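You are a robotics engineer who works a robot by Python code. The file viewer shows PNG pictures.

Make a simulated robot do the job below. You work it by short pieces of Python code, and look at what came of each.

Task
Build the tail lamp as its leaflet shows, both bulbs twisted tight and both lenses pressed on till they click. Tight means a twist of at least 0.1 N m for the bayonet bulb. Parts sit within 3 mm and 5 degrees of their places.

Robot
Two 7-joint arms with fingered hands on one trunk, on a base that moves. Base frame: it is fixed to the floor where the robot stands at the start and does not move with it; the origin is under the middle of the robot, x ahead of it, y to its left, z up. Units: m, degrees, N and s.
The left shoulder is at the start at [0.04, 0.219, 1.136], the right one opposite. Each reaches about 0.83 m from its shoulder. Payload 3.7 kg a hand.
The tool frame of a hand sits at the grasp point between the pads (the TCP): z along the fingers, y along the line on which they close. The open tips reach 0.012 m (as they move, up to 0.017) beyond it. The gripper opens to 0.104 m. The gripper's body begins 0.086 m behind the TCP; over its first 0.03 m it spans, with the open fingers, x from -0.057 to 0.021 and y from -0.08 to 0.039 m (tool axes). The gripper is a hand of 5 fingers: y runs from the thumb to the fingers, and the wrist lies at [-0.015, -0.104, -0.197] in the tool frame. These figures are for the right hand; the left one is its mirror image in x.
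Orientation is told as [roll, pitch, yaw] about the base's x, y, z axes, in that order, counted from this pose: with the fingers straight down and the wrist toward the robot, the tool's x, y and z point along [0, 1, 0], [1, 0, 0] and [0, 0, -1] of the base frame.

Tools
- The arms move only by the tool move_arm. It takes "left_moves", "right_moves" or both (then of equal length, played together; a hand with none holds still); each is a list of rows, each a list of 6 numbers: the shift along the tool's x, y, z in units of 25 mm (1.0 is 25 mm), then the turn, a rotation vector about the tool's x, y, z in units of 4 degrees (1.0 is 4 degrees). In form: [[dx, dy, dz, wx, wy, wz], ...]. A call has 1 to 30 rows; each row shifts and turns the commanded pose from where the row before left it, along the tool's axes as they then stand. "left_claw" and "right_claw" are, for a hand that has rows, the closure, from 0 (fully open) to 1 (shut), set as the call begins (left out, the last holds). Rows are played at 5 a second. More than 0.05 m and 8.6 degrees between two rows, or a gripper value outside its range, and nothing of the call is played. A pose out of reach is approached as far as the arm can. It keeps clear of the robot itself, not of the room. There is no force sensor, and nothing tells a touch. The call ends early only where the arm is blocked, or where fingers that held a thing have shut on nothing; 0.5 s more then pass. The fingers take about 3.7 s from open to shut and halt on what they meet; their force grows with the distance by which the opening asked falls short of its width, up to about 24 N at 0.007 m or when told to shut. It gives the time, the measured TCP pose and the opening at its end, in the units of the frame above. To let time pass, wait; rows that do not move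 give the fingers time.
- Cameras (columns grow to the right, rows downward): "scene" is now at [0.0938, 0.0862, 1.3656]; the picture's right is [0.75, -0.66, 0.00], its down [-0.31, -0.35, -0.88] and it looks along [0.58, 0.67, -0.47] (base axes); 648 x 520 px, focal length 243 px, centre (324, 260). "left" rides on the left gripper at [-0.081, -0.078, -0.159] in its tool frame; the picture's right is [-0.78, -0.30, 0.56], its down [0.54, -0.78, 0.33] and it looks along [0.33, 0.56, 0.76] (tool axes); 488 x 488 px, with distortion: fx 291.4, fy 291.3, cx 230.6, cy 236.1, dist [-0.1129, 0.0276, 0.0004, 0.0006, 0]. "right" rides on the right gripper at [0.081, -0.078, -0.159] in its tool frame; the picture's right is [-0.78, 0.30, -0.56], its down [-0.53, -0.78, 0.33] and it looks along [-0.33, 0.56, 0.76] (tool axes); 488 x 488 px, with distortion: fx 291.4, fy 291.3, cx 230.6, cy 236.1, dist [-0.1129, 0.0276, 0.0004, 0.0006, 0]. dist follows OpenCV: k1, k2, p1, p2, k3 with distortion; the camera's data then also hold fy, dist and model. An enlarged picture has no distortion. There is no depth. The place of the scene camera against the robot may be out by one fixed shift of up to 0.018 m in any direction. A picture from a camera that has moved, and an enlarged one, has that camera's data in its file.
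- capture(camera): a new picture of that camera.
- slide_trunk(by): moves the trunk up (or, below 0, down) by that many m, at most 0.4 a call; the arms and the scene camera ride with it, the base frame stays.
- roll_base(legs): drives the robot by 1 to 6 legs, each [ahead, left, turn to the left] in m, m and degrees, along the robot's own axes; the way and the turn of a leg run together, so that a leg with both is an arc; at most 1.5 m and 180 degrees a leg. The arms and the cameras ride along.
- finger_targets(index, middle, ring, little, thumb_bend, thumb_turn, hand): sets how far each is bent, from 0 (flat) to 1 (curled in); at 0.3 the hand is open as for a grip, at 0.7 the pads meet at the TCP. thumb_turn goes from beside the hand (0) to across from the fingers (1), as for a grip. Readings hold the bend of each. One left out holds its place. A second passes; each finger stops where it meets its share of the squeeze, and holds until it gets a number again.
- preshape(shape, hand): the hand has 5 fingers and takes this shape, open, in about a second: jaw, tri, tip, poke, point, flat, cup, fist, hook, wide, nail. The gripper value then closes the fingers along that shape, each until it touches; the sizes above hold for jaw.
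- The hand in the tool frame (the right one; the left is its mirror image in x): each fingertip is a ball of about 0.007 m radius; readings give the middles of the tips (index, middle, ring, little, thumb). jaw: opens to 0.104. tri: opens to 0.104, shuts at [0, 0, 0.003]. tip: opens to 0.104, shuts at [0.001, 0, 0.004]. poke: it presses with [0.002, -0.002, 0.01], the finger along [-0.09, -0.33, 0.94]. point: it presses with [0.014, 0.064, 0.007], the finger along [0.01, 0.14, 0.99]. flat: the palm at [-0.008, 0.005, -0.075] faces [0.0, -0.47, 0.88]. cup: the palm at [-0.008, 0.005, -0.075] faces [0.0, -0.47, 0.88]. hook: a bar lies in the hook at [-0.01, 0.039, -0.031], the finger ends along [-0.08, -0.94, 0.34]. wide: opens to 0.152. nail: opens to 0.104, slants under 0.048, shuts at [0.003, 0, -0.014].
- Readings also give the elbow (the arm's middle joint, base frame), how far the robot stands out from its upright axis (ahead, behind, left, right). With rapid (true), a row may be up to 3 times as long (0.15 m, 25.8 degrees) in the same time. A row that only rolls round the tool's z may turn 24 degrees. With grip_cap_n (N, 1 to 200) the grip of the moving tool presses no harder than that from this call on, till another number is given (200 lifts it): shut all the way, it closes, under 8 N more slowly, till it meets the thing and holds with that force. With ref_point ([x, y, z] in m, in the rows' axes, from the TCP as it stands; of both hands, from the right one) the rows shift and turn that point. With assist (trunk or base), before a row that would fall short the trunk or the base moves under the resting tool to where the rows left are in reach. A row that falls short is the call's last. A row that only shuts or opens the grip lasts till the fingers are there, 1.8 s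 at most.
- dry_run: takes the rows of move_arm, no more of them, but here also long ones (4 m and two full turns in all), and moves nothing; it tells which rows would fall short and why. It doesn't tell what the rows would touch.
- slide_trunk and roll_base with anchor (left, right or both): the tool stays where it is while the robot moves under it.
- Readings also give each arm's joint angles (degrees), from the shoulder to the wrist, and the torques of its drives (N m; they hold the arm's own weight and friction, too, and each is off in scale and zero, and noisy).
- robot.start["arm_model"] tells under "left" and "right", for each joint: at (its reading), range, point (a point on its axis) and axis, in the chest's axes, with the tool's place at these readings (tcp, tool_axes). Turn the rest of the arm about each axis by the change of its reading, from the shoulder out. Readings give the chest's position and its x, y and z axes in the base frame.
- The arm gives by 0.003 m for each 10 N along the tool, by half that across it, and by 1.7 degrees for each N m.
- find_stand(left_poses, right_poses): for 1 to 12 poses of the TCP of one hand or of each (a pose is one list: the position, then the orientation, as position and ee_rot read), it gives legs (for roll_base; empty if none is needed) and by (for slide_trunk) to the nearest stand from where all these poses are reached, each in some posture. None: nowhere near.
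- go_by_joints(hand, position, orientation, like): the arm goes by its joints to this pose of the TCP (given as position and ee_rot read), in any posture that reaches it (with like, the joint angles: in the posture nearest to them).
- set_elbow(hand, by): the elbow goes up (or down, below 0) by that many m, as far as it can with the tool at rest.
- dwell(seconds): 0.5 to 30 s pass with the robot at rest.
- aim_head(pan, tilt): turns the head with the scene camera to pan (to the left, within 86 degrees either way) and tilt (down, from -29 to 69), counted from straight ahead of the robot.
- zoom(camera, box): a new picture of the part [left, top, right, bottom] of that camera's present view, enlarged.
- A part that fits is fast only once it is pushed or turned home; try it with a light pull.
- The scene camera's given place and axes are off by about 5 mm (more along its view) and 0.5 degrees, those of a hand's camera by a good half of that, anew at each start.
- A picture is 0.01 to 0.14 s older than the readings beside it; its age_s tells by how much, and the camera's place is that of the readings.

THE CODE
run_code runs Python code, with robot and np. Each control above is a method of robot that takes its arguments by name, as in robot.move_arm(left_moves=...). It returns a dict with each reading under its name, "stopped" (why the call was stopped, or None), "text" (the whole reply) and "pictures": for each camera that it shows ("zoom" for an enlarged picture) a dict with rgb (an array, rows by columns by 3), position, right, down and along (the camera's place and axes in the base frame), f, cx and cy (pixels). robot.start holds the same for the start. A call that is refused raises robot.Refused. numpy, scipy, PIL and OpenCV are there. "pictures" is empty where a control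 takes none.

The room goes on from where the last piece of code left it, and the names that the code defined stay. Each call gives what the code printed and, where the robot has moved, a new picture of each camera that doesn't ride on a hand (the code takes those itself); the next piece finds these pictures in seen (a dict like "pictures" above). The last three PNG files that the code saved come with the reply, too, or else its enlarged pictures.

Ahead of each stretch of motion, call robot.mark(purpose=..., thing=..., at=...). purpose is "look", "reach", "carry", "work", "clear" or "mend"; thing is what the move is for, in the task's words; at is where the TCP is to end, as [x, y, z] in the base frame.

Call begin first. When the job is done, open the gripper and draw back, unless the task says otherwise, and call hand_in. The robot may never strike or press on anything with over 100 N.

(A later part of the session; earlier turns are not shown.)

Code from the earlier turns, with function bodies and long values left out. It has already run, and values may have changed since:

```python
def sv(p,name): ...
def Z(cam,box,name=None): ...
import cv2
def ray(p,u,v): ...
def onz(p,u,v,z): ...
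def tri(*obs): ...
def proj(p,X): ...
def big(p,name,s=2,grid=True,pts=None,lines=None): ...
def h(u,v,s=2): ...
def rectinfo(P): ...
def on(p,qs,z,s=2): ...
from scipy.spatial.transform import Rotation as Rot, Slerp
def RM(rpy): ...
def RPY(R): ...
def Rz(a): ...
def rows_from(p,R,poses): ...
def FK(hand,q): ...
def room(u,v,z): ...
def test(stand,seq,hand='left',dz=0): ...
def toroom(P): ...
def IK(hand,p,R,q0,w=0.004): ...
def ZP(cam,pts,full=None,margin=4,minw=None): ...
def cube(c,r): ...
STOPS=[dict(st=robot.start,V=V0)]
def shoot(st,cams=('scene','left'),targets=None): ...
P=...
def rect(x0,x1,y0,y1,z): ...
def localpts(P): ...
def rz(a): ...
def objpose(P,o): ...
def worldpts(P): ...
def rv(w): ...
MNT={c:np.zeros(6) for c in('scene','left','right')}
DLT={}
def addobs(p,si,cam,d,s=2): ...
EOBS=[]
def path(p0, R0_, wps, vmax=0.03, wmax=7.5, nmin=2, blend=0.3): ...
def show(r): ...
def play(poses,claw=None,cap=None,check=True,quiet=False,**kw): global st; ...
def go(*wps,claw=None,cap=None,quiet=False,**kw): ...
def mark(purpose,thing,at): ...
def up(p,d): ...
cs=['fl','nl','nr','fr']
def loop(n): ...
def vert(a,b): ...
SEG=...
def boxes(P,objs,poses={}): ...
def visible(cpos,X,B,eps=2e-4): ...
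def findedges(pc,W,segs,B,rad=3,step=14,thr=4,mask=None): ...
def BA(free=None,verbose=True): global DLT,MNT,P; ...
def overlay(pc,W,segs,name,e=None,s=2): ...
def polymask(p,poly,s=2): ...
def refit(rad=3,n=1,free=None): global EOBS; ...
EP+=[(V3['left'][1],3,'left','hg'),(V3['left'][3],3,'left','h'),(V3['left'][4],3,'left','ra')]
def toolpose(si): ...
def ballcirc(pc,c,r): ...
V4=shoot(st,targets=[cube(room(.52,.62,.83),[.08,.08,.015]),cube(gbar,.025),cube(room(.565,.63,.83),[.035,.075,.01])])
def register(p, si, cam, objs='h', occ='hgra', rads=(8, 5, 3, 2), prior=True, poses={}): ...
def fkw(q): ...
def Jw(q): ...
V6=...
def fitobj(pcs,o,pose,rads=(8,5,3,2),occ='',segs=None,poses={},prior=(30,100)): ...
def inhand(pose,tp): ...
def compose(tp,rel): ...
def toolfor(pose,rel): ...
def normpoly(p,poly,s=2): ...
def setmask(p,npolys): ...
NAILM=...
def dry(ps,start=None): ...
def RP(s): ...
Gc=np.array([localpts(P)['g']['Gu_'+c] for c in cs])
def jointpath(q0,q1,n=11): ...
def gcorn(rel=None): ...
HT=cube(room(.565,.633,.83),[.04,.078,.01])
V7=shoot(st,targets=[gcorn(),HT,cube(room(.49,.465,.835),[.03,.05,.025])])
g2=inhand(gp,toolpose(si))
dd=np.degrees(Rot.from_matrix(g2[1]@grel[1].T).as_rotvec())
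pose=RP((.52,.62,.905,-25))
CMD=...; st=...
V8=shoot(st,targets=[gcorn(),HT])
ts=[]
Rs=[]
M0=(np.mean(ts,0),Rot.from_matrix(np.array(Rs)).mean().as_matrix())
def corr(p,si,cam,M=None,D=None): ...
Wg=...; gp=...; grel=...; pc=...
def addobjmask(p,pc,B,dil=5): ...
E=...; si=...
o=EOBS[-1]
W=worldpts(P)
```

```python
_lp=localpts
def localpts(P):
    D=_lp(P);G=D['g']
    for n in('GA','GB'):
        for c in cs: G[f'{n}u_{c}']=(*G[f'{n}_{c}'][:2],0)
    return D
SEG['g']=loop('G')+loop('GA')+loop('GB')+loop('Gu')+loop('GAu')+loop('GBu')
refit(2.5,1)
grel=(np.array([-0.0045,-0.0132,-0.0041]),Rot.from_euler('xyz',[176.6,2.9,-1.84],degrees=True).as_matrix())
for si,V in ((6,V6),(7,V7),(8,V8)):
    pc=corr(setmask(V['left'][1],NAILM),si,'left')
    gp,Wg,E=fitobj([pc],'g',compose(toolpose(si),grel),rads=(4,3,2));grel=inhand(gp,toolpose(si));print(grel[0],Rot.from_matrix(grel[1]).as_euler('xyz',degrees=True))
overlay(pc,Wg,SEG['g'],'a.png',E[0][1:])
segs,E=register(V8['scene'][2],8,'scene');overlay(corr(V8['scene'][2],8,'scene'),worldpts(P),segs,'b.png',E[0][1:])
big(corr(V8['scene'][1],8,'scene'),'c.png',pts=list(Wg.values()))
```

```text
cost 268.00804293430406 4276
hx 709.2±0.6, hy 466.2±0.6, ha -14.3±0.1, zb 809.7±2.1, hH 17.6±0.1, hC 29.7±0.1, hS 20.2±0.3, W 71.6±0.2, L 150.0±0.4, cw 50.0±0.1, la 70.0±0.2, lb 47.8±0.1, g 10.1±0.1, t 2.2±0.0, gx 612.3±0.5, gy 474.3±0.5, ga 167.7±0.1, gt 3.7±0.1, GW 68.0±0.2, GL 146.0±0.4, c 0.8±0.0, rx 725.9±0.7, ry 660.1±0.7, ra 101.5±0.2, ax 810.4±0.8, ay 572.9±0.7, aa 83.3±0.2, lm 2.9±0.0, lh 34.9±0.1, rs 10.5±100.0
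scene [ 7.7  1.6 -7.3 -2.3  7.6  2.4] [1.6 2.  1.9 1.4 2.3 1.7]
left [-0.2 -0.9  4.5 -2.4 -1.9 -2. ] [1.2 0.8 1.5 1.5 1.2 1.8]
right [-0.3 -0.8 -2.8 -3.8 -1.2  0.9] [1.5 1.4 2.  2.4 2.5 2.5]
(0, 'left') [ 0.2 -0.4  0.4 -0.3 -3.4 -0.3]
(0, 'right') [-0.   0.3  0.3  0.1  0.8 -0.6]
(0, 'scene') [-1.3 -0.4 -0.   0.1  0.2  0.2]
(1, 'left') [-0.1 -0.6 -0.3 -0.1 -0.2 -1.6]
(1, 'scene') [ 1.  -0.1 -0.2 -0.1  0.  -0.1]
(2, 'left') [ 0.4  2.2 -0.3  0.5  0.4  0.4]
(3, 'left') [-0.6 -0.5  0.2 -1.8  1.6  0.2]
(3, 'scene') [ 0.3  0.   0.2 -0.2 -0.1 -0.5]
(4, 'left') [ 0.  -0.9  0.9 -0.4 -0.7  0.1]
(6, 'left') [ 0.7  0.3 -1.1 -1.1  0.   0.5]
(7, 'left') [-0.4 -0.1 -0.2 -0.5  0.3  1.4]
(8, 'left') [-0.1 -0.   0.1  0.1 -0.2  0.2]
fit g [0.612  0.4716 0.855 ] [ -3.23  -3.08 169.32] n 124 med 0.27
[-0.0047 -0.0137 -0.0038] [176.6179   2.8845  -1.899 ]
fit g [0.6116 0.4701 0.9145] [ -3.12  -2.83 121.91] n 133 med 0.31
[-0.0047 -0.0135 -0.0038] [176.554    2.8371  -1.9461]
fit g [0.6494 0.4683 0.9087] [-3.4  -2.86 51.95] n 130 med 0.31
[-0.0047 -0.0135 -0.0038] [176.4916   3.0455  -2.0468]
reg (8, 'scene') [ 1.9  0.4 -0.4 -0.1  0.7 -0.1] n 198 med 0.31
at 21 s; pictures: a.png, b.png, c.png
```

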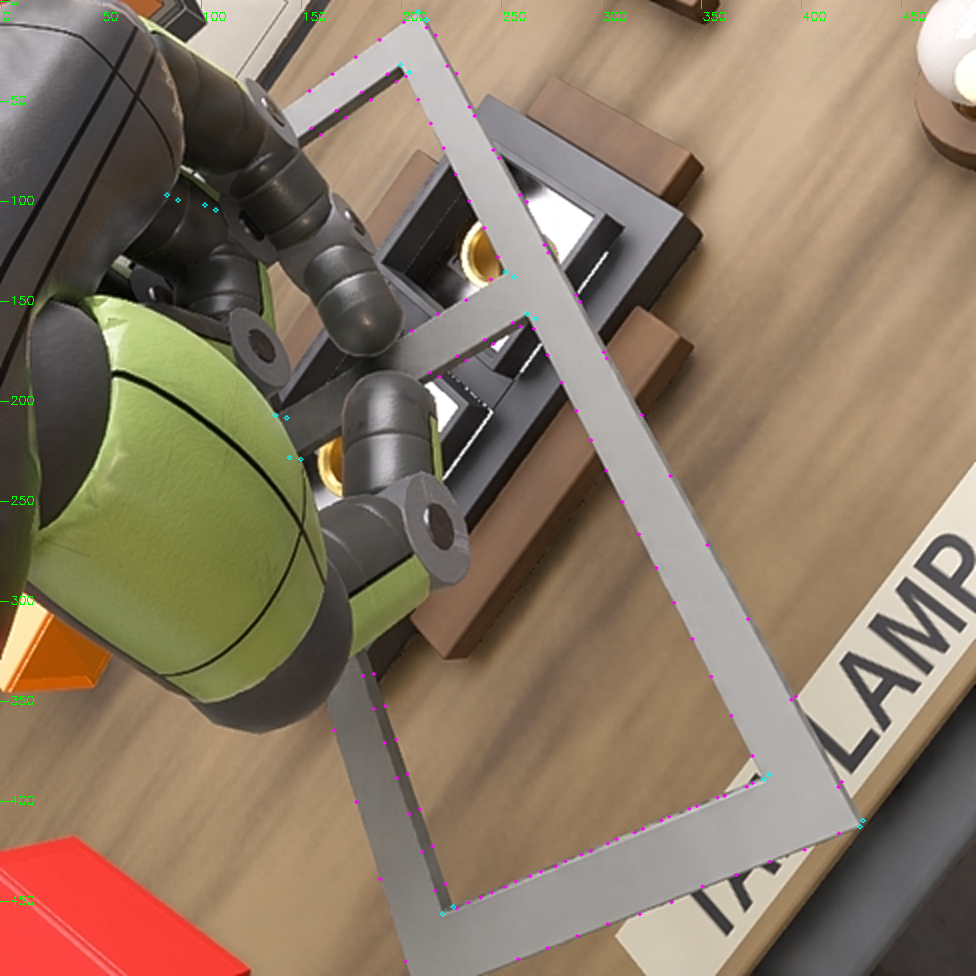

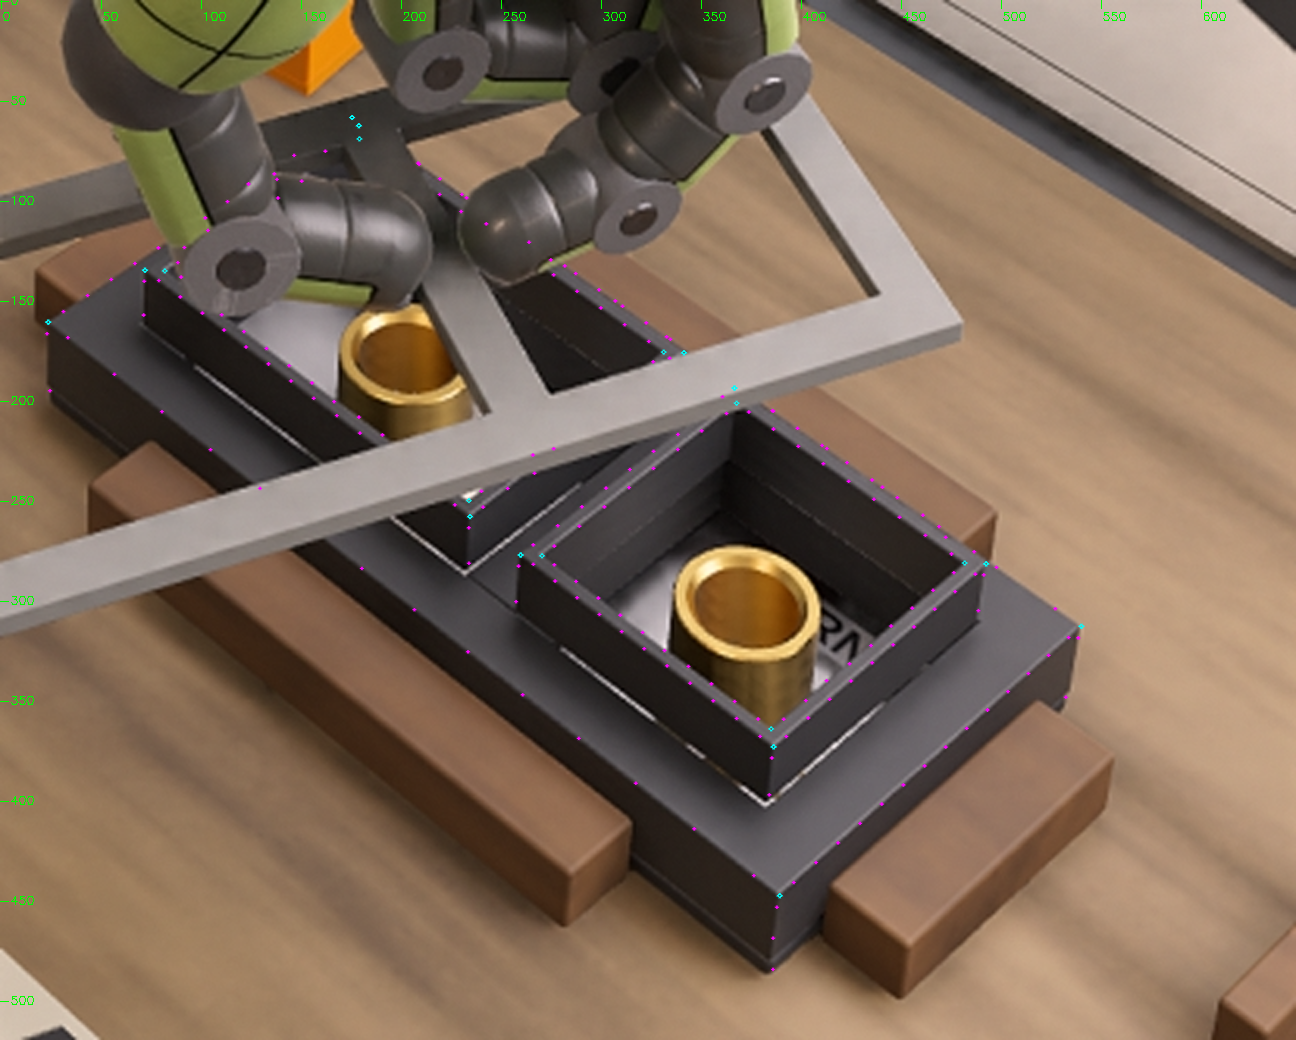

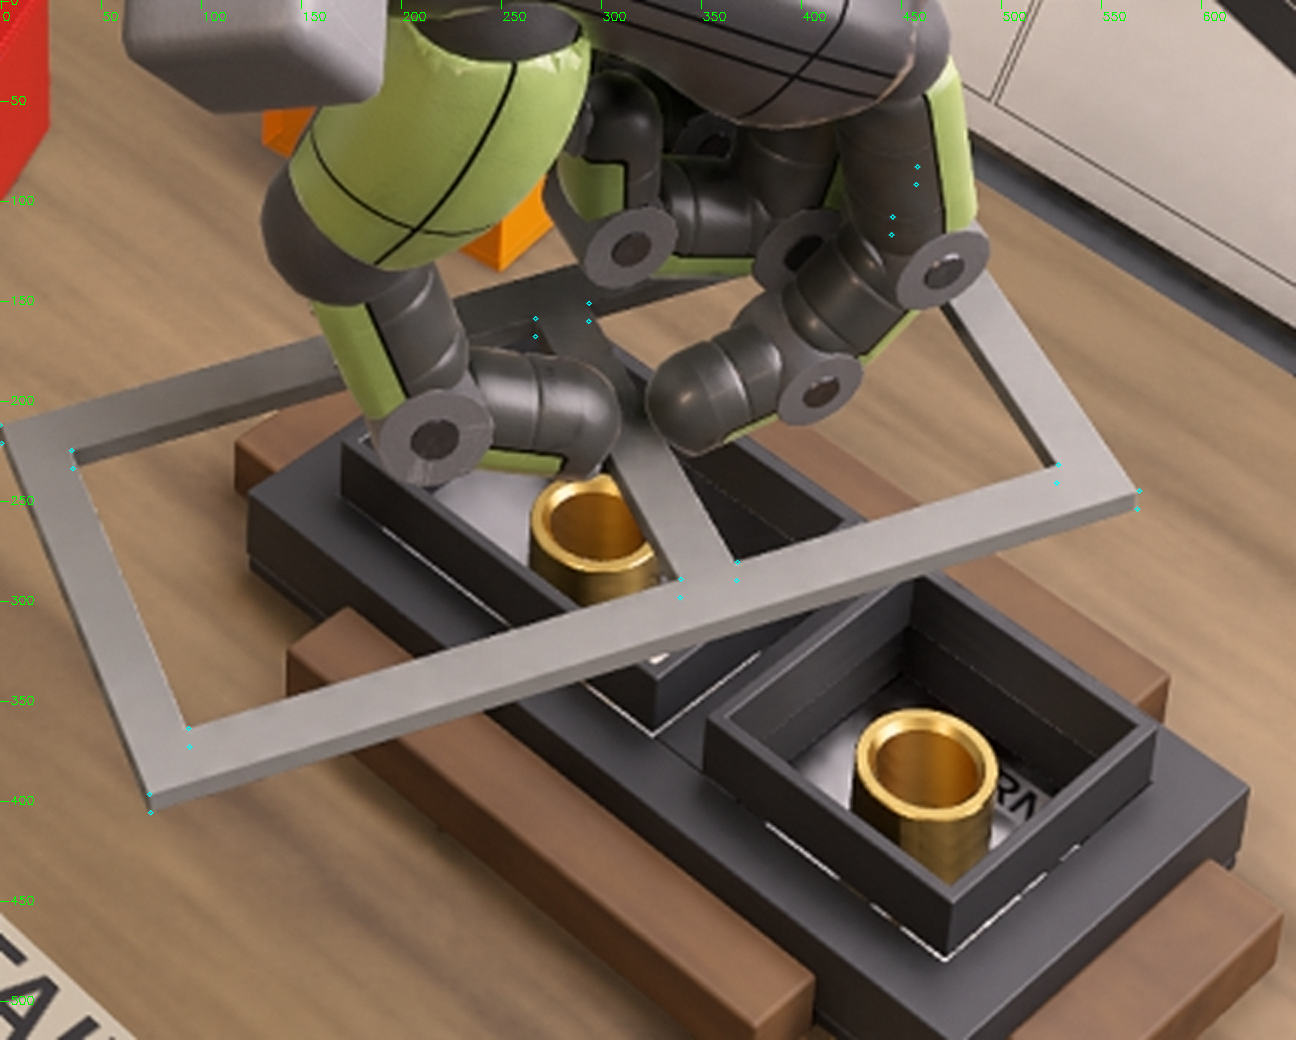

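```python
th,Rh=objpose(P,'h');tgt=toolfor((up(th,P['hC']+.008),Rh),grel);print(tgt[0],RPY(tgt[1]))
mark('carry','gasket',up(tgt[0],-.008))
go((up(tgt[0],.022),tgt[1]),tgt,wmax=6.5,vmax=0.015)
def measure(o,rel,goal,hmask,occ='h',names=('a.png','b.png'),robjs='h',rads=(4,3,2),scene=True,poses={}):
    D=localpts(P)[o];X=np.array(list(D.values()),float);t,R=compose(CMD,rel);X=X@R.T+t
    V=shoot(st,targets=[np.r_[X,HT]]);si=len(STOPS)-1
    p=setmask(V['left'][1],hmask)
    gp,Wg,E=fitobj([corr(p,si,'left')],o,compose(toolpose(si),rel),rads=rads,occ=occ,poses=poses);rel=inhand(gp,toolpose(si))
    p2=dict(p);addobjmask(p2,corr(p,si,'left'),boxes(P,o,{o:gp}),3)
    segs,E2=register(p2,si,'left',robjs,occ='h')
    gp=compose(toolpose(si),rel);Wo=dict(zip(D,np.array(list(D.values()),float)@gp[1].T+gp[0]))
    overlay(corr(p,si,'left'),{**worldpts(P),**Wo},segs+SEG[o],names[0],(0,0,np.r_[E[0][3],E2[0][3]]))
    def rep(n,gp): print(n,'off goal (mm, housing axes)',np.round((gp[0]-goal[0])@goal[1]*1e3,2),'deg',np.round(Rot.from_matrix(goal[1].T@gp[1]).as_rotvec(degrees=True),2))
    rep('hand cam',gp);print('rel',rel[0],np.round(Rot.from_matrix(rel[1]).as_euler('xyz',degrees=True),2),'tool-cmd',np.round((toolpose(si)[0]-CMD[0])*1e3,2))
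    if scene:
        s=dict(V['scene'][1]);addobjmask(s,corr(s,si,'scene'),boxes(P,o,{o:gp}),4)
        segs,E2=register(s,si,'scene',robjs,occ='h');sc=corr(V['scene'][1],si,'scene')
        gs,Ws,E=fitobj([sc,corr(p,si,'left')],o,gp,rads=(3,2),occ=occ,poses=poses);rep('both',gs)
        overlay(sc,{**worldpts(P),**Ws},segs+SEG[o],names[1],(0,0,np.r_[E[0][3],E2[0][3]]))
    else: gs=gp
    return gp,gs,rel
ggoal=(up(th,P['hC']),Rh)
gp,gs,grel=measure('g',grel,ggoal,NAILM)
```

```text
[0.7097 0.4523 0.8426] [  -3.1689    3.3975 -106.3461]
t 23.6 stopped None | pos [0.7101, 0.4529, 0.8428] rot [-3.3, 3.4, -106.3] gap 0.0036
  read-cmd mm [0.4 0.6 0.2] deg [0.04 0.12 0.05] chest z 1.1354
  q [60.4, 44.0, -40.2, 47.8, 89.1, -101.4, -92.2] tau [13.04, 5.43, 3.7, 2.65, 0.6, 0.09, 0.1]
  bend [0.75, 0.99, 1.0, 1.0, 0.5, 1.0] tips [[-0.0042, 0.0065, -0.0139], [0.0095, -0.004, -0.0571], [0.0245, -0.0039, -0.0641], [0.0374, -0.0062, -0.0695], [-0.0023, -0.0122, -0.0149]]
fit g [0.7097 0.4669 0.8475] [ -0.43  -0.51 -14.4 ] n 128 med 0.37
reg (9, 'left') [ 0.3 -1.3 -0.9  0.1 -0.4 -1.2] n 64 med 0.54
hand cam off goal (mm, housing axes) [ 1.   -0.36  7.16] deg [-0.42 -0.53 -0.17]
rel [-0.0045 -0.0136 -0.0037] [176.06   3.7   -1.94] tool-cmd [ 0.69 -0.63 -0.72]
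reg (9, 'scene') [ 1.6 -0.  -0.7  0.7  0.2 -0.2] n 93 med 0.59
fit g [0.7101 0.4656 0.8466] [ -0.36  -0.49 -14.42] n 307 med 0.33
both off goal (mm, housing axes) [ 1.07 -0.43  7.11] deg [-0.36 -0.49 -0.12]
at 24 s; pictures: scene, a.png, b.png
```

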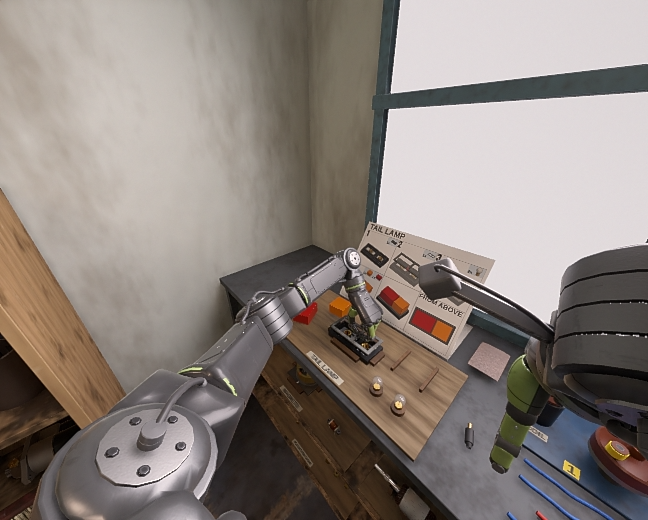

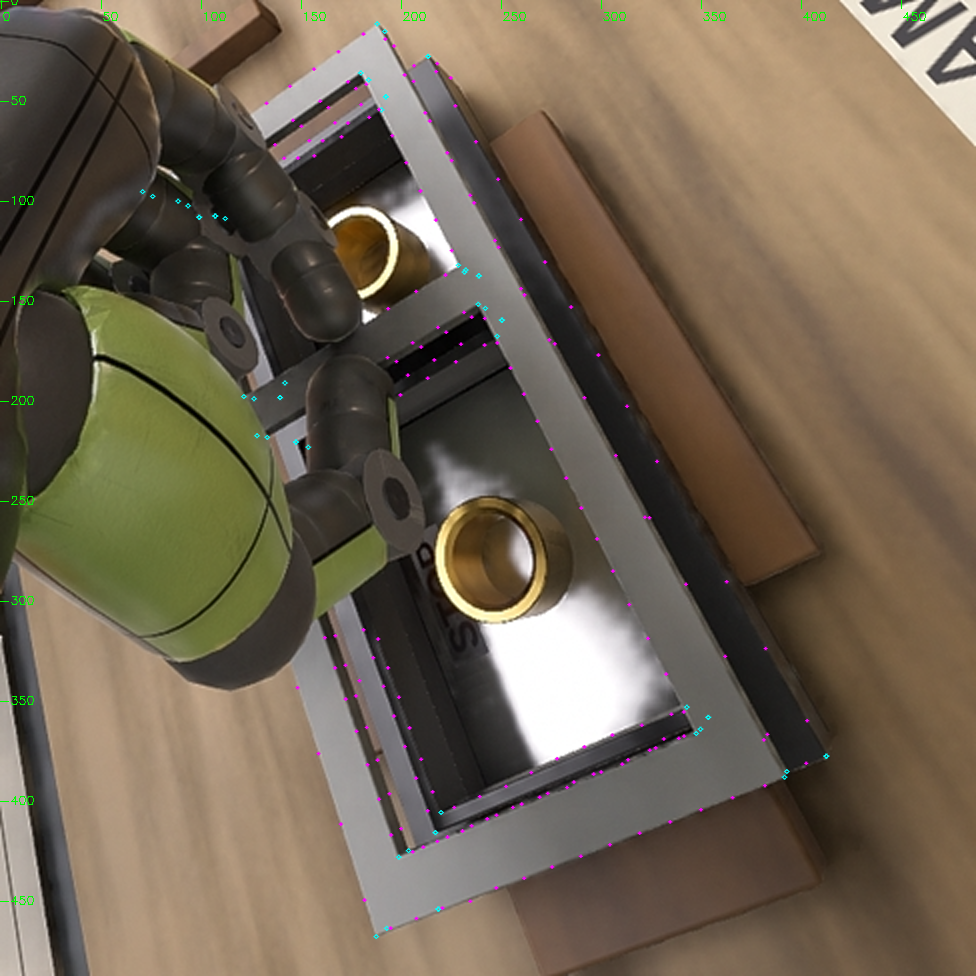

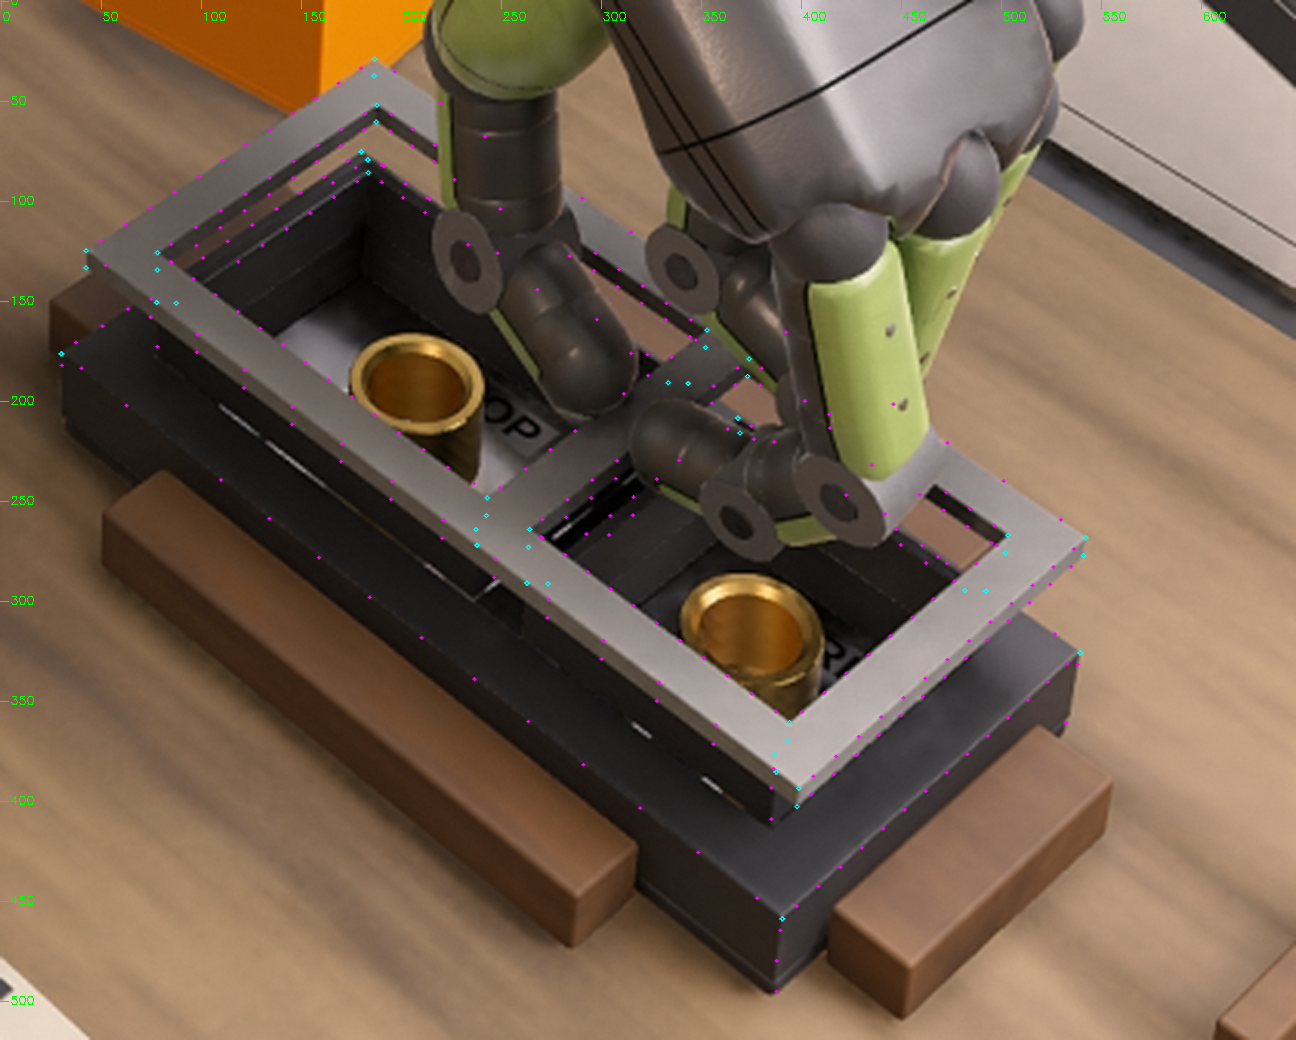

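```python
def corrected(cur,goal):
    # new command so that the held part goes from cur to goal
    Q=goal[1]@cur[1].T;return goal[0]+Q@(CMD[0]-cur[0]),Q@CMD[1]
go(corrected(gs,(up(ggoal[0],.0012),Rh)),vmax=0.005)
gp,gs,grel=measure('g',grel,ggoal,NAILM)
```

```text
t 24.5 stopped None | pos [0.7097, 0.4521, 0.8365] rot [-3.6, 3.7, -106.4] gap 0.0036
  read-cmd mm [ 0.9 -0.9 -0.1] deg [-0.06 -0.06 -0.15] chest z 1.1354
  q [60.1, 43.7, -40.4, 47.4, 88.7, -101.1, -92.4] tau [13.04, 5.73, 4.36, 2.43, 0.71, 0.06, 0.11]
  bend [0.75, 0.99, 1.0, 1.0, 0.5, 1.0] tips [[-0.0042, 0.0065, -0.0139], [0.0095, -0.004, -0.0571], [0.0245, -0.0039, -0.0641], [0.0374, -0.0062, -0.0695], [-0.0023, -0.0122, -0.0149]]
fit g [0.7093 0.4661 0.8413] [ -0.01  -0.05 -14.5 ] n 129 med 0.31
reg (10, 'left') [ 0.1 -0.5 -0.2 -0.1  0.4  0.5] n 51 med 0.39
hand cam off goal (mm, housing axes) [ 0.38 -0.6   1.57] deg [-0.03 -0.03 -0.18]
rel [-0.0046 -0.0136 -0.0036] [176.17   3.53  -1.9 ] tool-cmd [ 0.99 -1.41 -0.34]
reg (10, 'scene') [ 1.6 -0.3 -0.5  0.5  0.1  0.5] n 92 med 0.65
fit g [0.7094 0.4657 0.8414] [  0.03  -0.06 -14.35] n 305 med 0.39
both off goal (mm, housing axes) [ 0.37 -0.49  1.92] deg [ 0.03 -0.06 -0.05]
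at 24 s; pictures: scene, a.png, b.png
```

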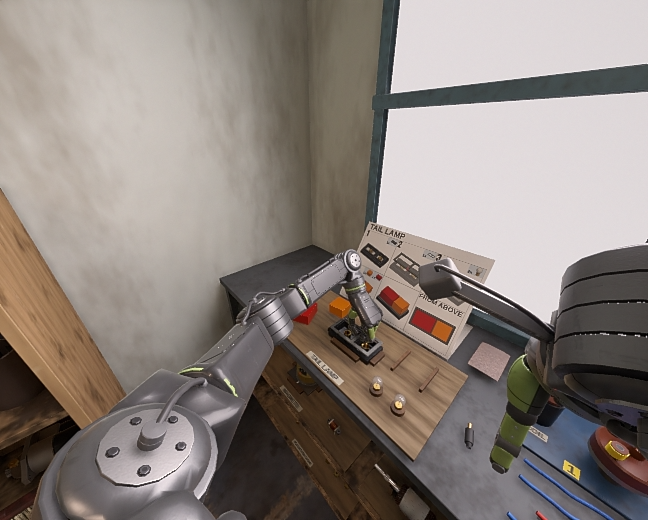

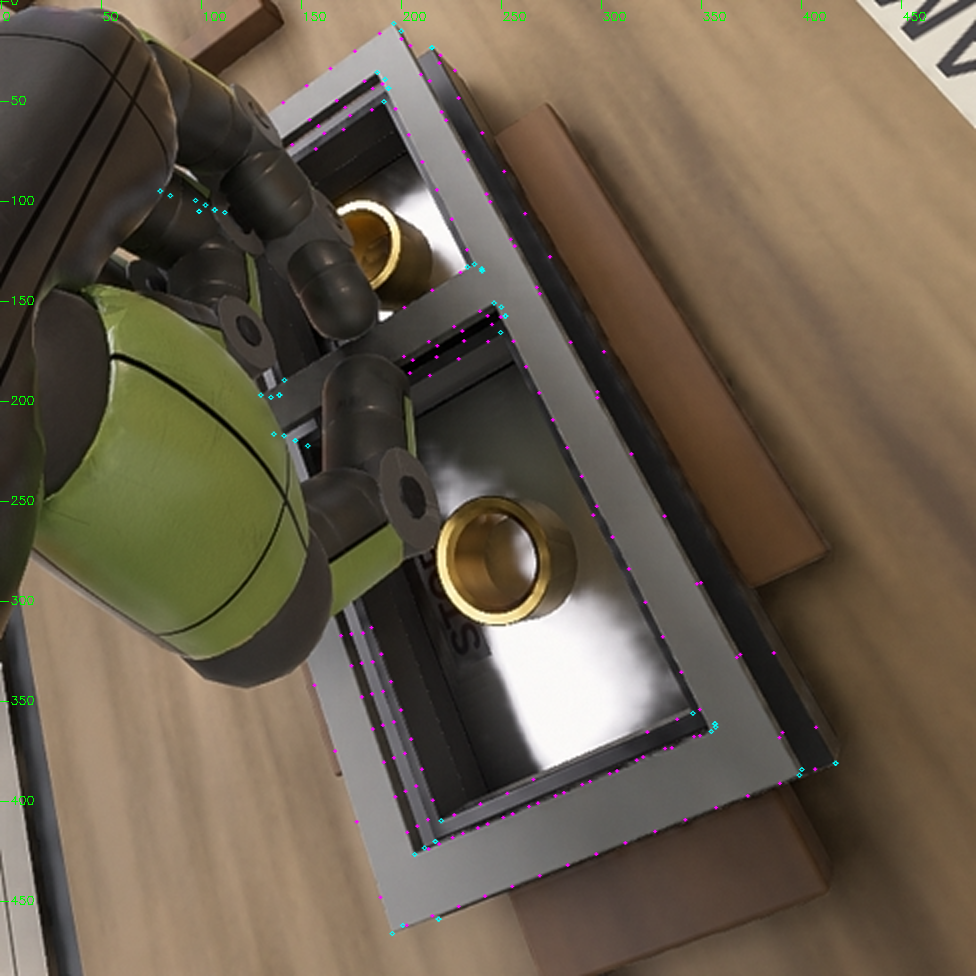

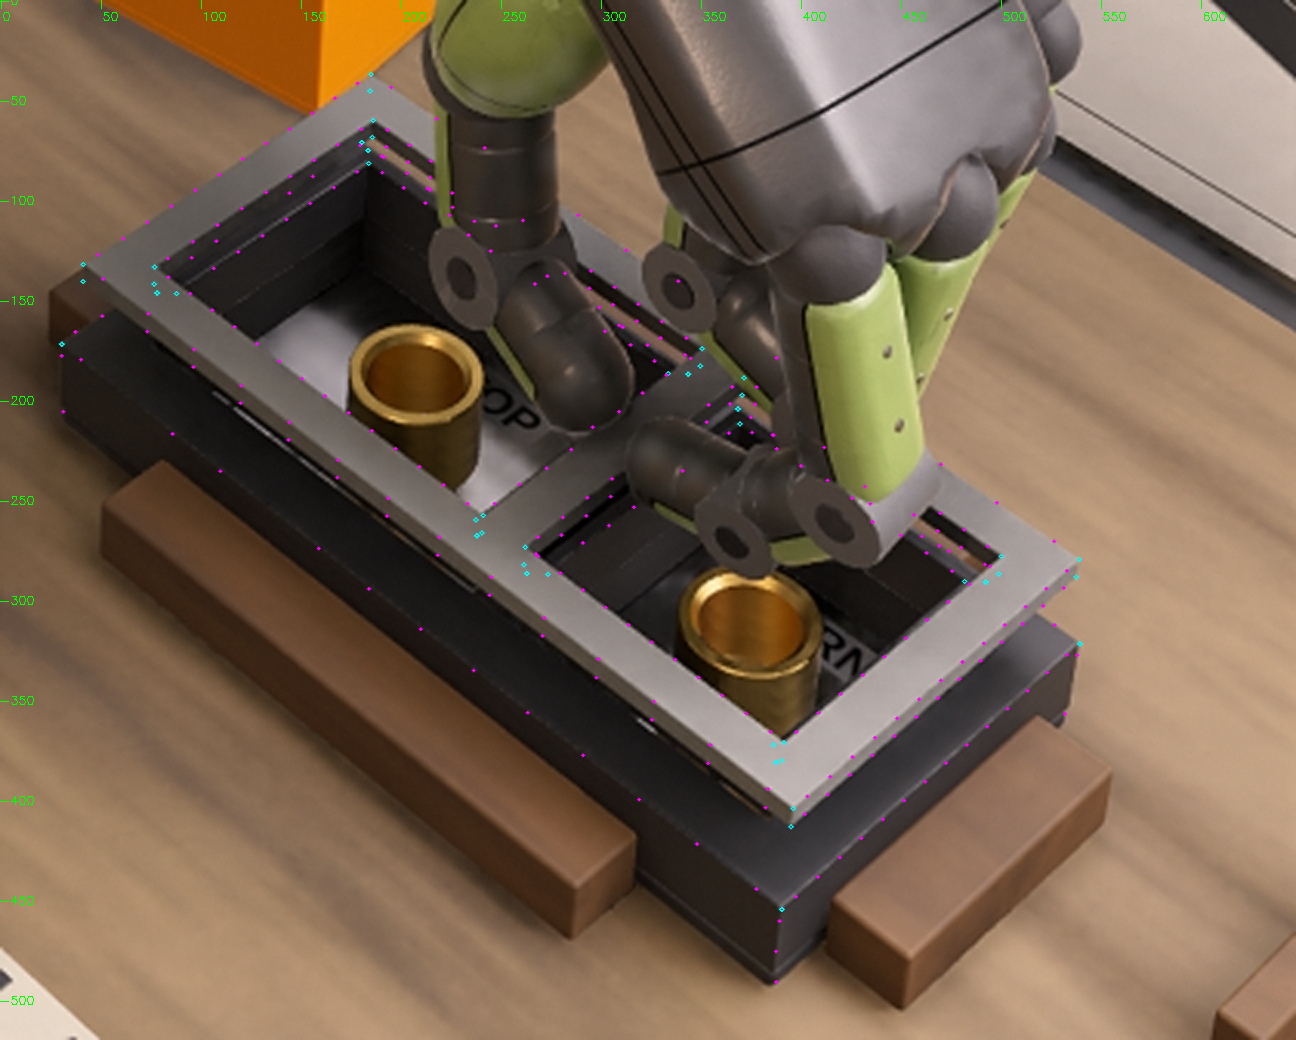

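```python
g1=corrected(gs,(ggoal[0]+Rh@[-.0001,.0002,.0007],Rh));g2=corrected(gs,(ggoal[0]+Rh@[-.0001,.0002,-.0018],Rh))
play([g1,((g1[0]+g2[0])/2,g2[1]),g2])
gp,gs,grel=measure('g',grel,ggoal,NAILM)
```

```text
t 25.2 stopped None | pos [0.7081, 0.453, 0.8351] rot [-3.7, 3.7, -106.3] gap 0.0041
  read-cmd mm [-0.4 -0.8  2.2] deg [-0.02 -0.03 -0.09] chest z 1.1354
  q [59.8, 43.8, -40.3, 47.3, 88.8, -100.9, -92.7] tau [11.87, 4.49, 3.26, 1.52, 0.41, 0.01, 0.02]
  bend [0.75, 0.99, 1.0, 1.0, 0.5, 1.0] tips [[-0.0042, 0.0065, -0.0139], [0.0095, -0.004, -0.0571], [0.0245, -0.0039, -0.0641], [0.0374, -0.0062, -0.0695], [-0.0023, -0.0122, -0.0149]]
fit g [0.7078 0.4671 0.8396] [ -2.07  -0.46 -14.64] n 123 med 0.34
reg (11, 'left') [ 0.9 -0.1 -1.   0.1  0.5 -0.4] n 65 med 0.56
hand cam off goal (mm, housing axes) [-0.61  0.63 -0.89] deg [-2.07 -0.43 -0.38]
rel [-0.0044 -0.0137 -0.0033] [174.13   4.05  -1.69] tool-cmd [ 0.49 -0.82  1.17]
reg (11, 'scene') [ 1.2  0.7 -0.1 -2.1 -0.2  1.3] n 53 med 0.62
fit g [0.7087 0.4671 0.8386] [ -2.15  -0.81 -14.57] n 288 med 0.43
both off goal (mm, housing axes) [-0.62  0.68 -0.87] deg [-2.15 -0.8  -0.28]
at 25 s; pictures: scene, a.png, b.png
```

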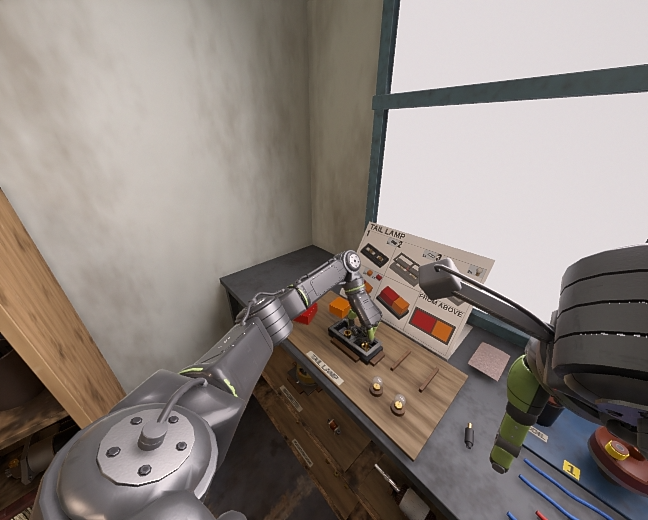

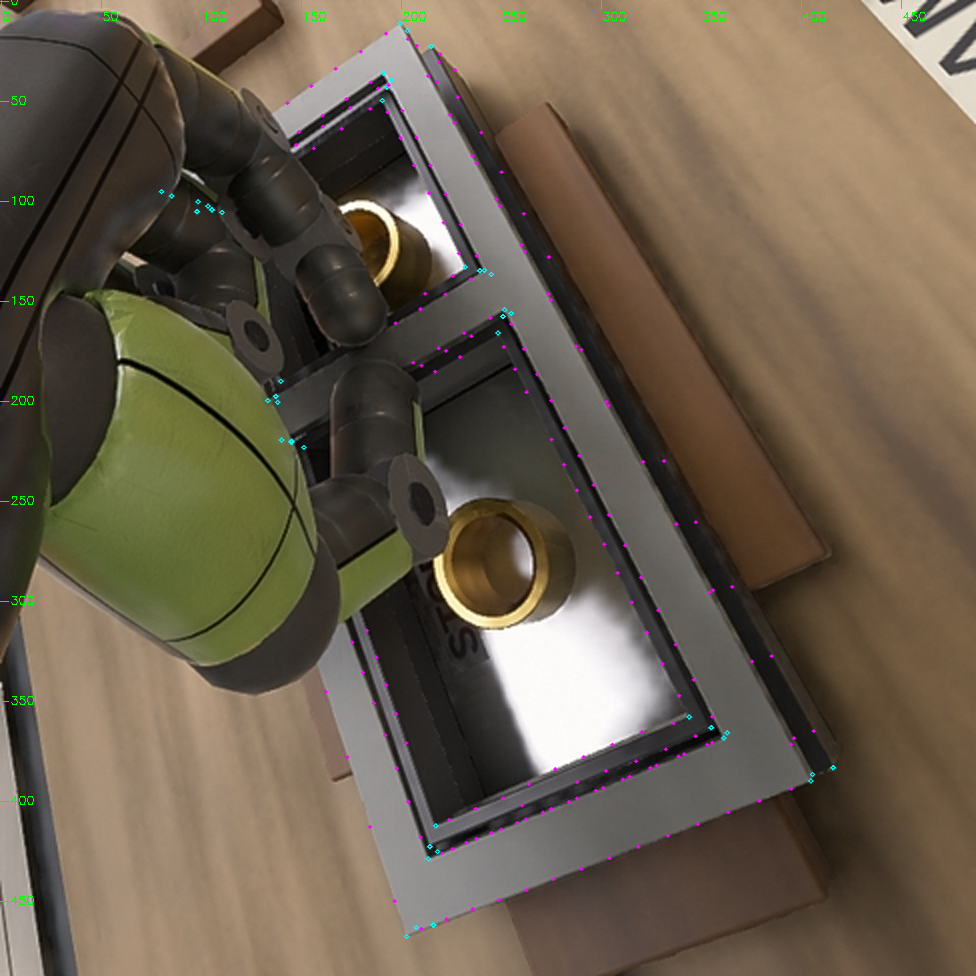

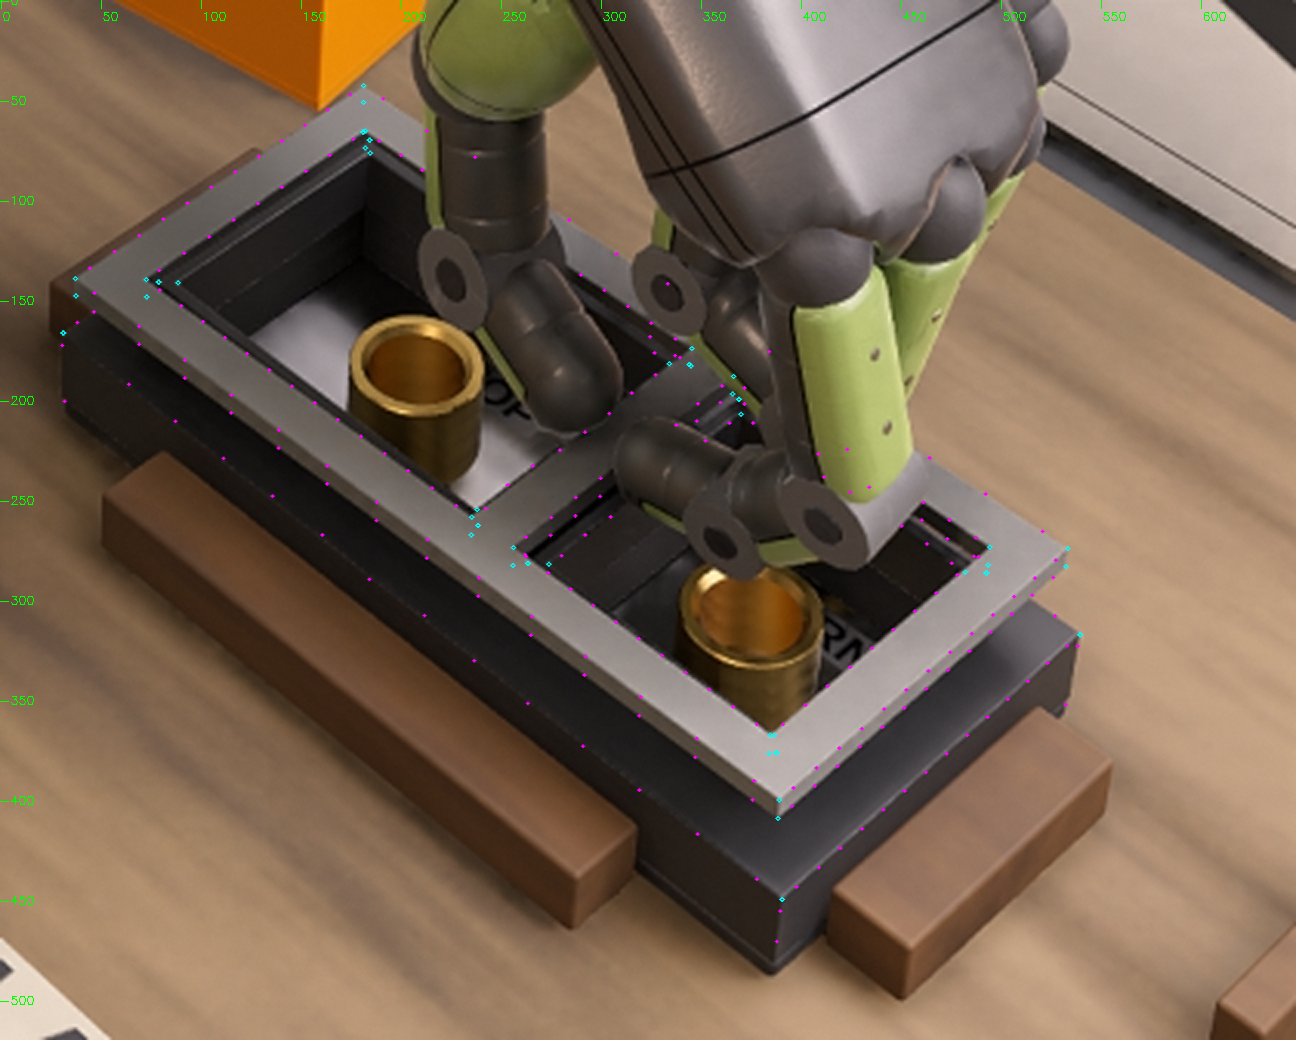

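```python
play([(CMD[0]+Rh@[.0005,-.0003,.0011],Rz(0.25)@CMD[1])])
gp,gs,grel=measure('g',grel,ggoal,NAILM)
```

```text
t 25.7 stopped None | pos [0.7083, 0.4529, 0.835] rot [-3.7, 3.6, -105.9] gap 0.0041
  read-cmd mm [-0.6 -0.4  1. ] deg [-0.11 -0.01  0.06] chest z 1.1361
  q [59.8, 43.7, -40.2, 47.1, 88.8, -100.8, -92.5] tau [11.84, 4.58, 3.53, 1.48, 0.36, 0.35, -0.01]
  bend [0.75, 0.99, 1.0, 1.0, 0.5, 1.0] tips [[-0.0042, 0.0065, -0.0139], [0.0095, -0.004, -0.0571], [0.0245, -0.0039, -0.0641], [0.0374, -0.0062, -0.0695], [-0.0023, -0.0122, -0.0149]]
fit g [0.7079 0.467  0.8393] [ -3.    -1.12 -14.27] n 122 med 0.3
reg (12, 'left') [ 1.  -0.  -0.8  0.6 -0.8 -0.1] n 55 med 0.54
hand cam off goal (mm, housing axes) [-0.46  0.63 -0.93] deg [-2.95 -1.16 -0.01]
rel [-0.0044 -0.0137 -0.0032] [173.29   4.71  -1.7 ] tool-cmd [ 0.34 -0.46  0.2 ]
reg (12, 'scene') [ 1.5  0.3 -0.2 -1.1  0.1  0.9] n 61 med 0.53
fit g [0.7089 0.467  0.8384] [ -2.98  -1.24 -14.21] n 282 med 0.43
both off goal (mm, housing axes) [-0.44  0.62 -1.09] deg [-2.98 -1.24  0.05]
at 26 s; pictures: scene, a.png, b.png
```

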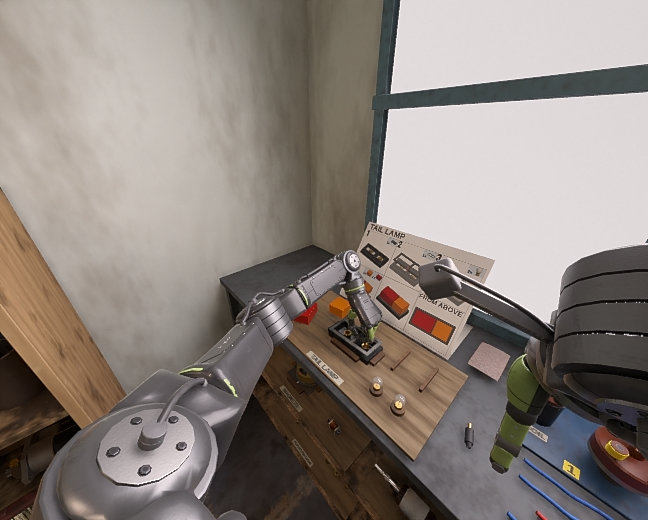

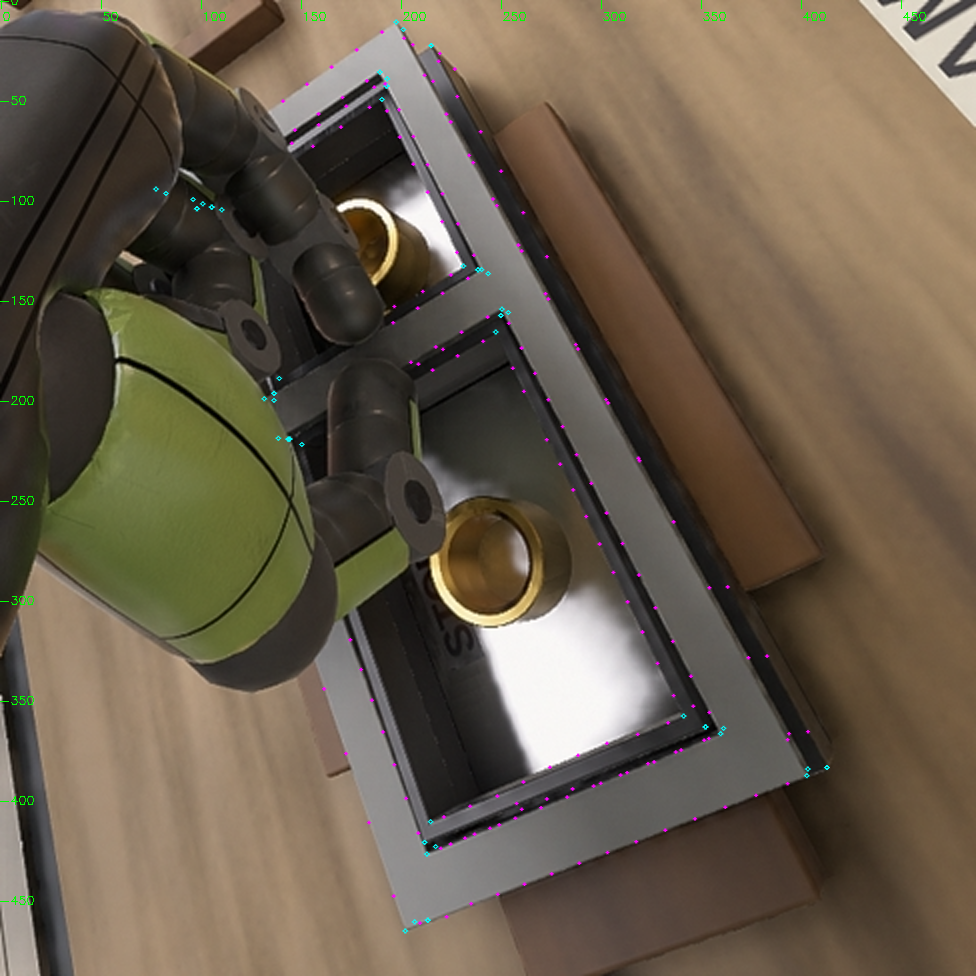

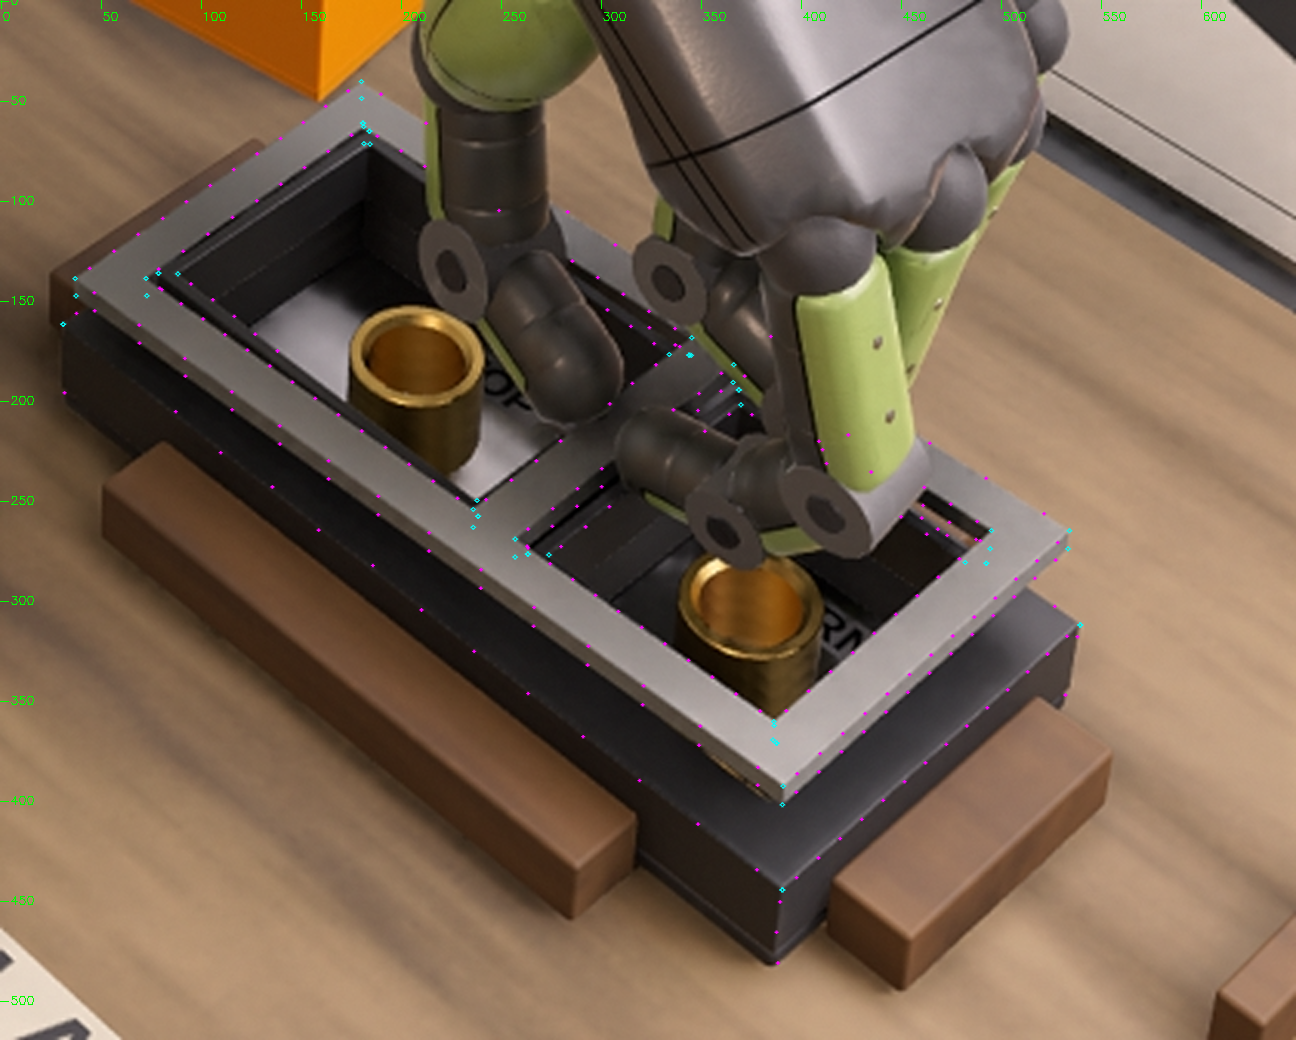

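```python
mark('clear','gasket',up(CMD[0],.02))
play([(CMD[0],CMD[1]),(CMD[0],CMD[1]),(up(CMD[0],.0005),CMD[1]),(up(CMD[0],.001),CMD[1])],claw=0.86)
V=shoot(st,targets=[HT]);si=len(STOPS)-1
big(V['left'][1],'a.png');big(V['scene'][1],'b.png')
```

```text
t 27.6 stopped None | pos [0.7088, 0.4532, 0.8362] rot [-3.7, 3.6, -105.9] gap 0.0154
  read-cmd mm [-0.1 -0.1  1.2] deg [-0.11 -0.01  0.06] chest z 1.1361
  q [59.6, 43.9, -40.1, 47.8, 88.9, -100.8, -91.9] tau [12.93, 5.5, 3.98, 2.0, 0.59, -0.01, 0.07]
  bend [0.73, 0.93, 0.96, 0.97, 0.5, 1.0] tips [[-0.0029, 0.0145, -0.0137], [0.0087, -0.0032, -0.0487], [0.0244, -0.0065, -0.057], [0.037, -0.0077, -0.0633], [-0.0032, -0.0149, -0.0153]]
at 28 s; pictures: scene, a.png, b.png
```

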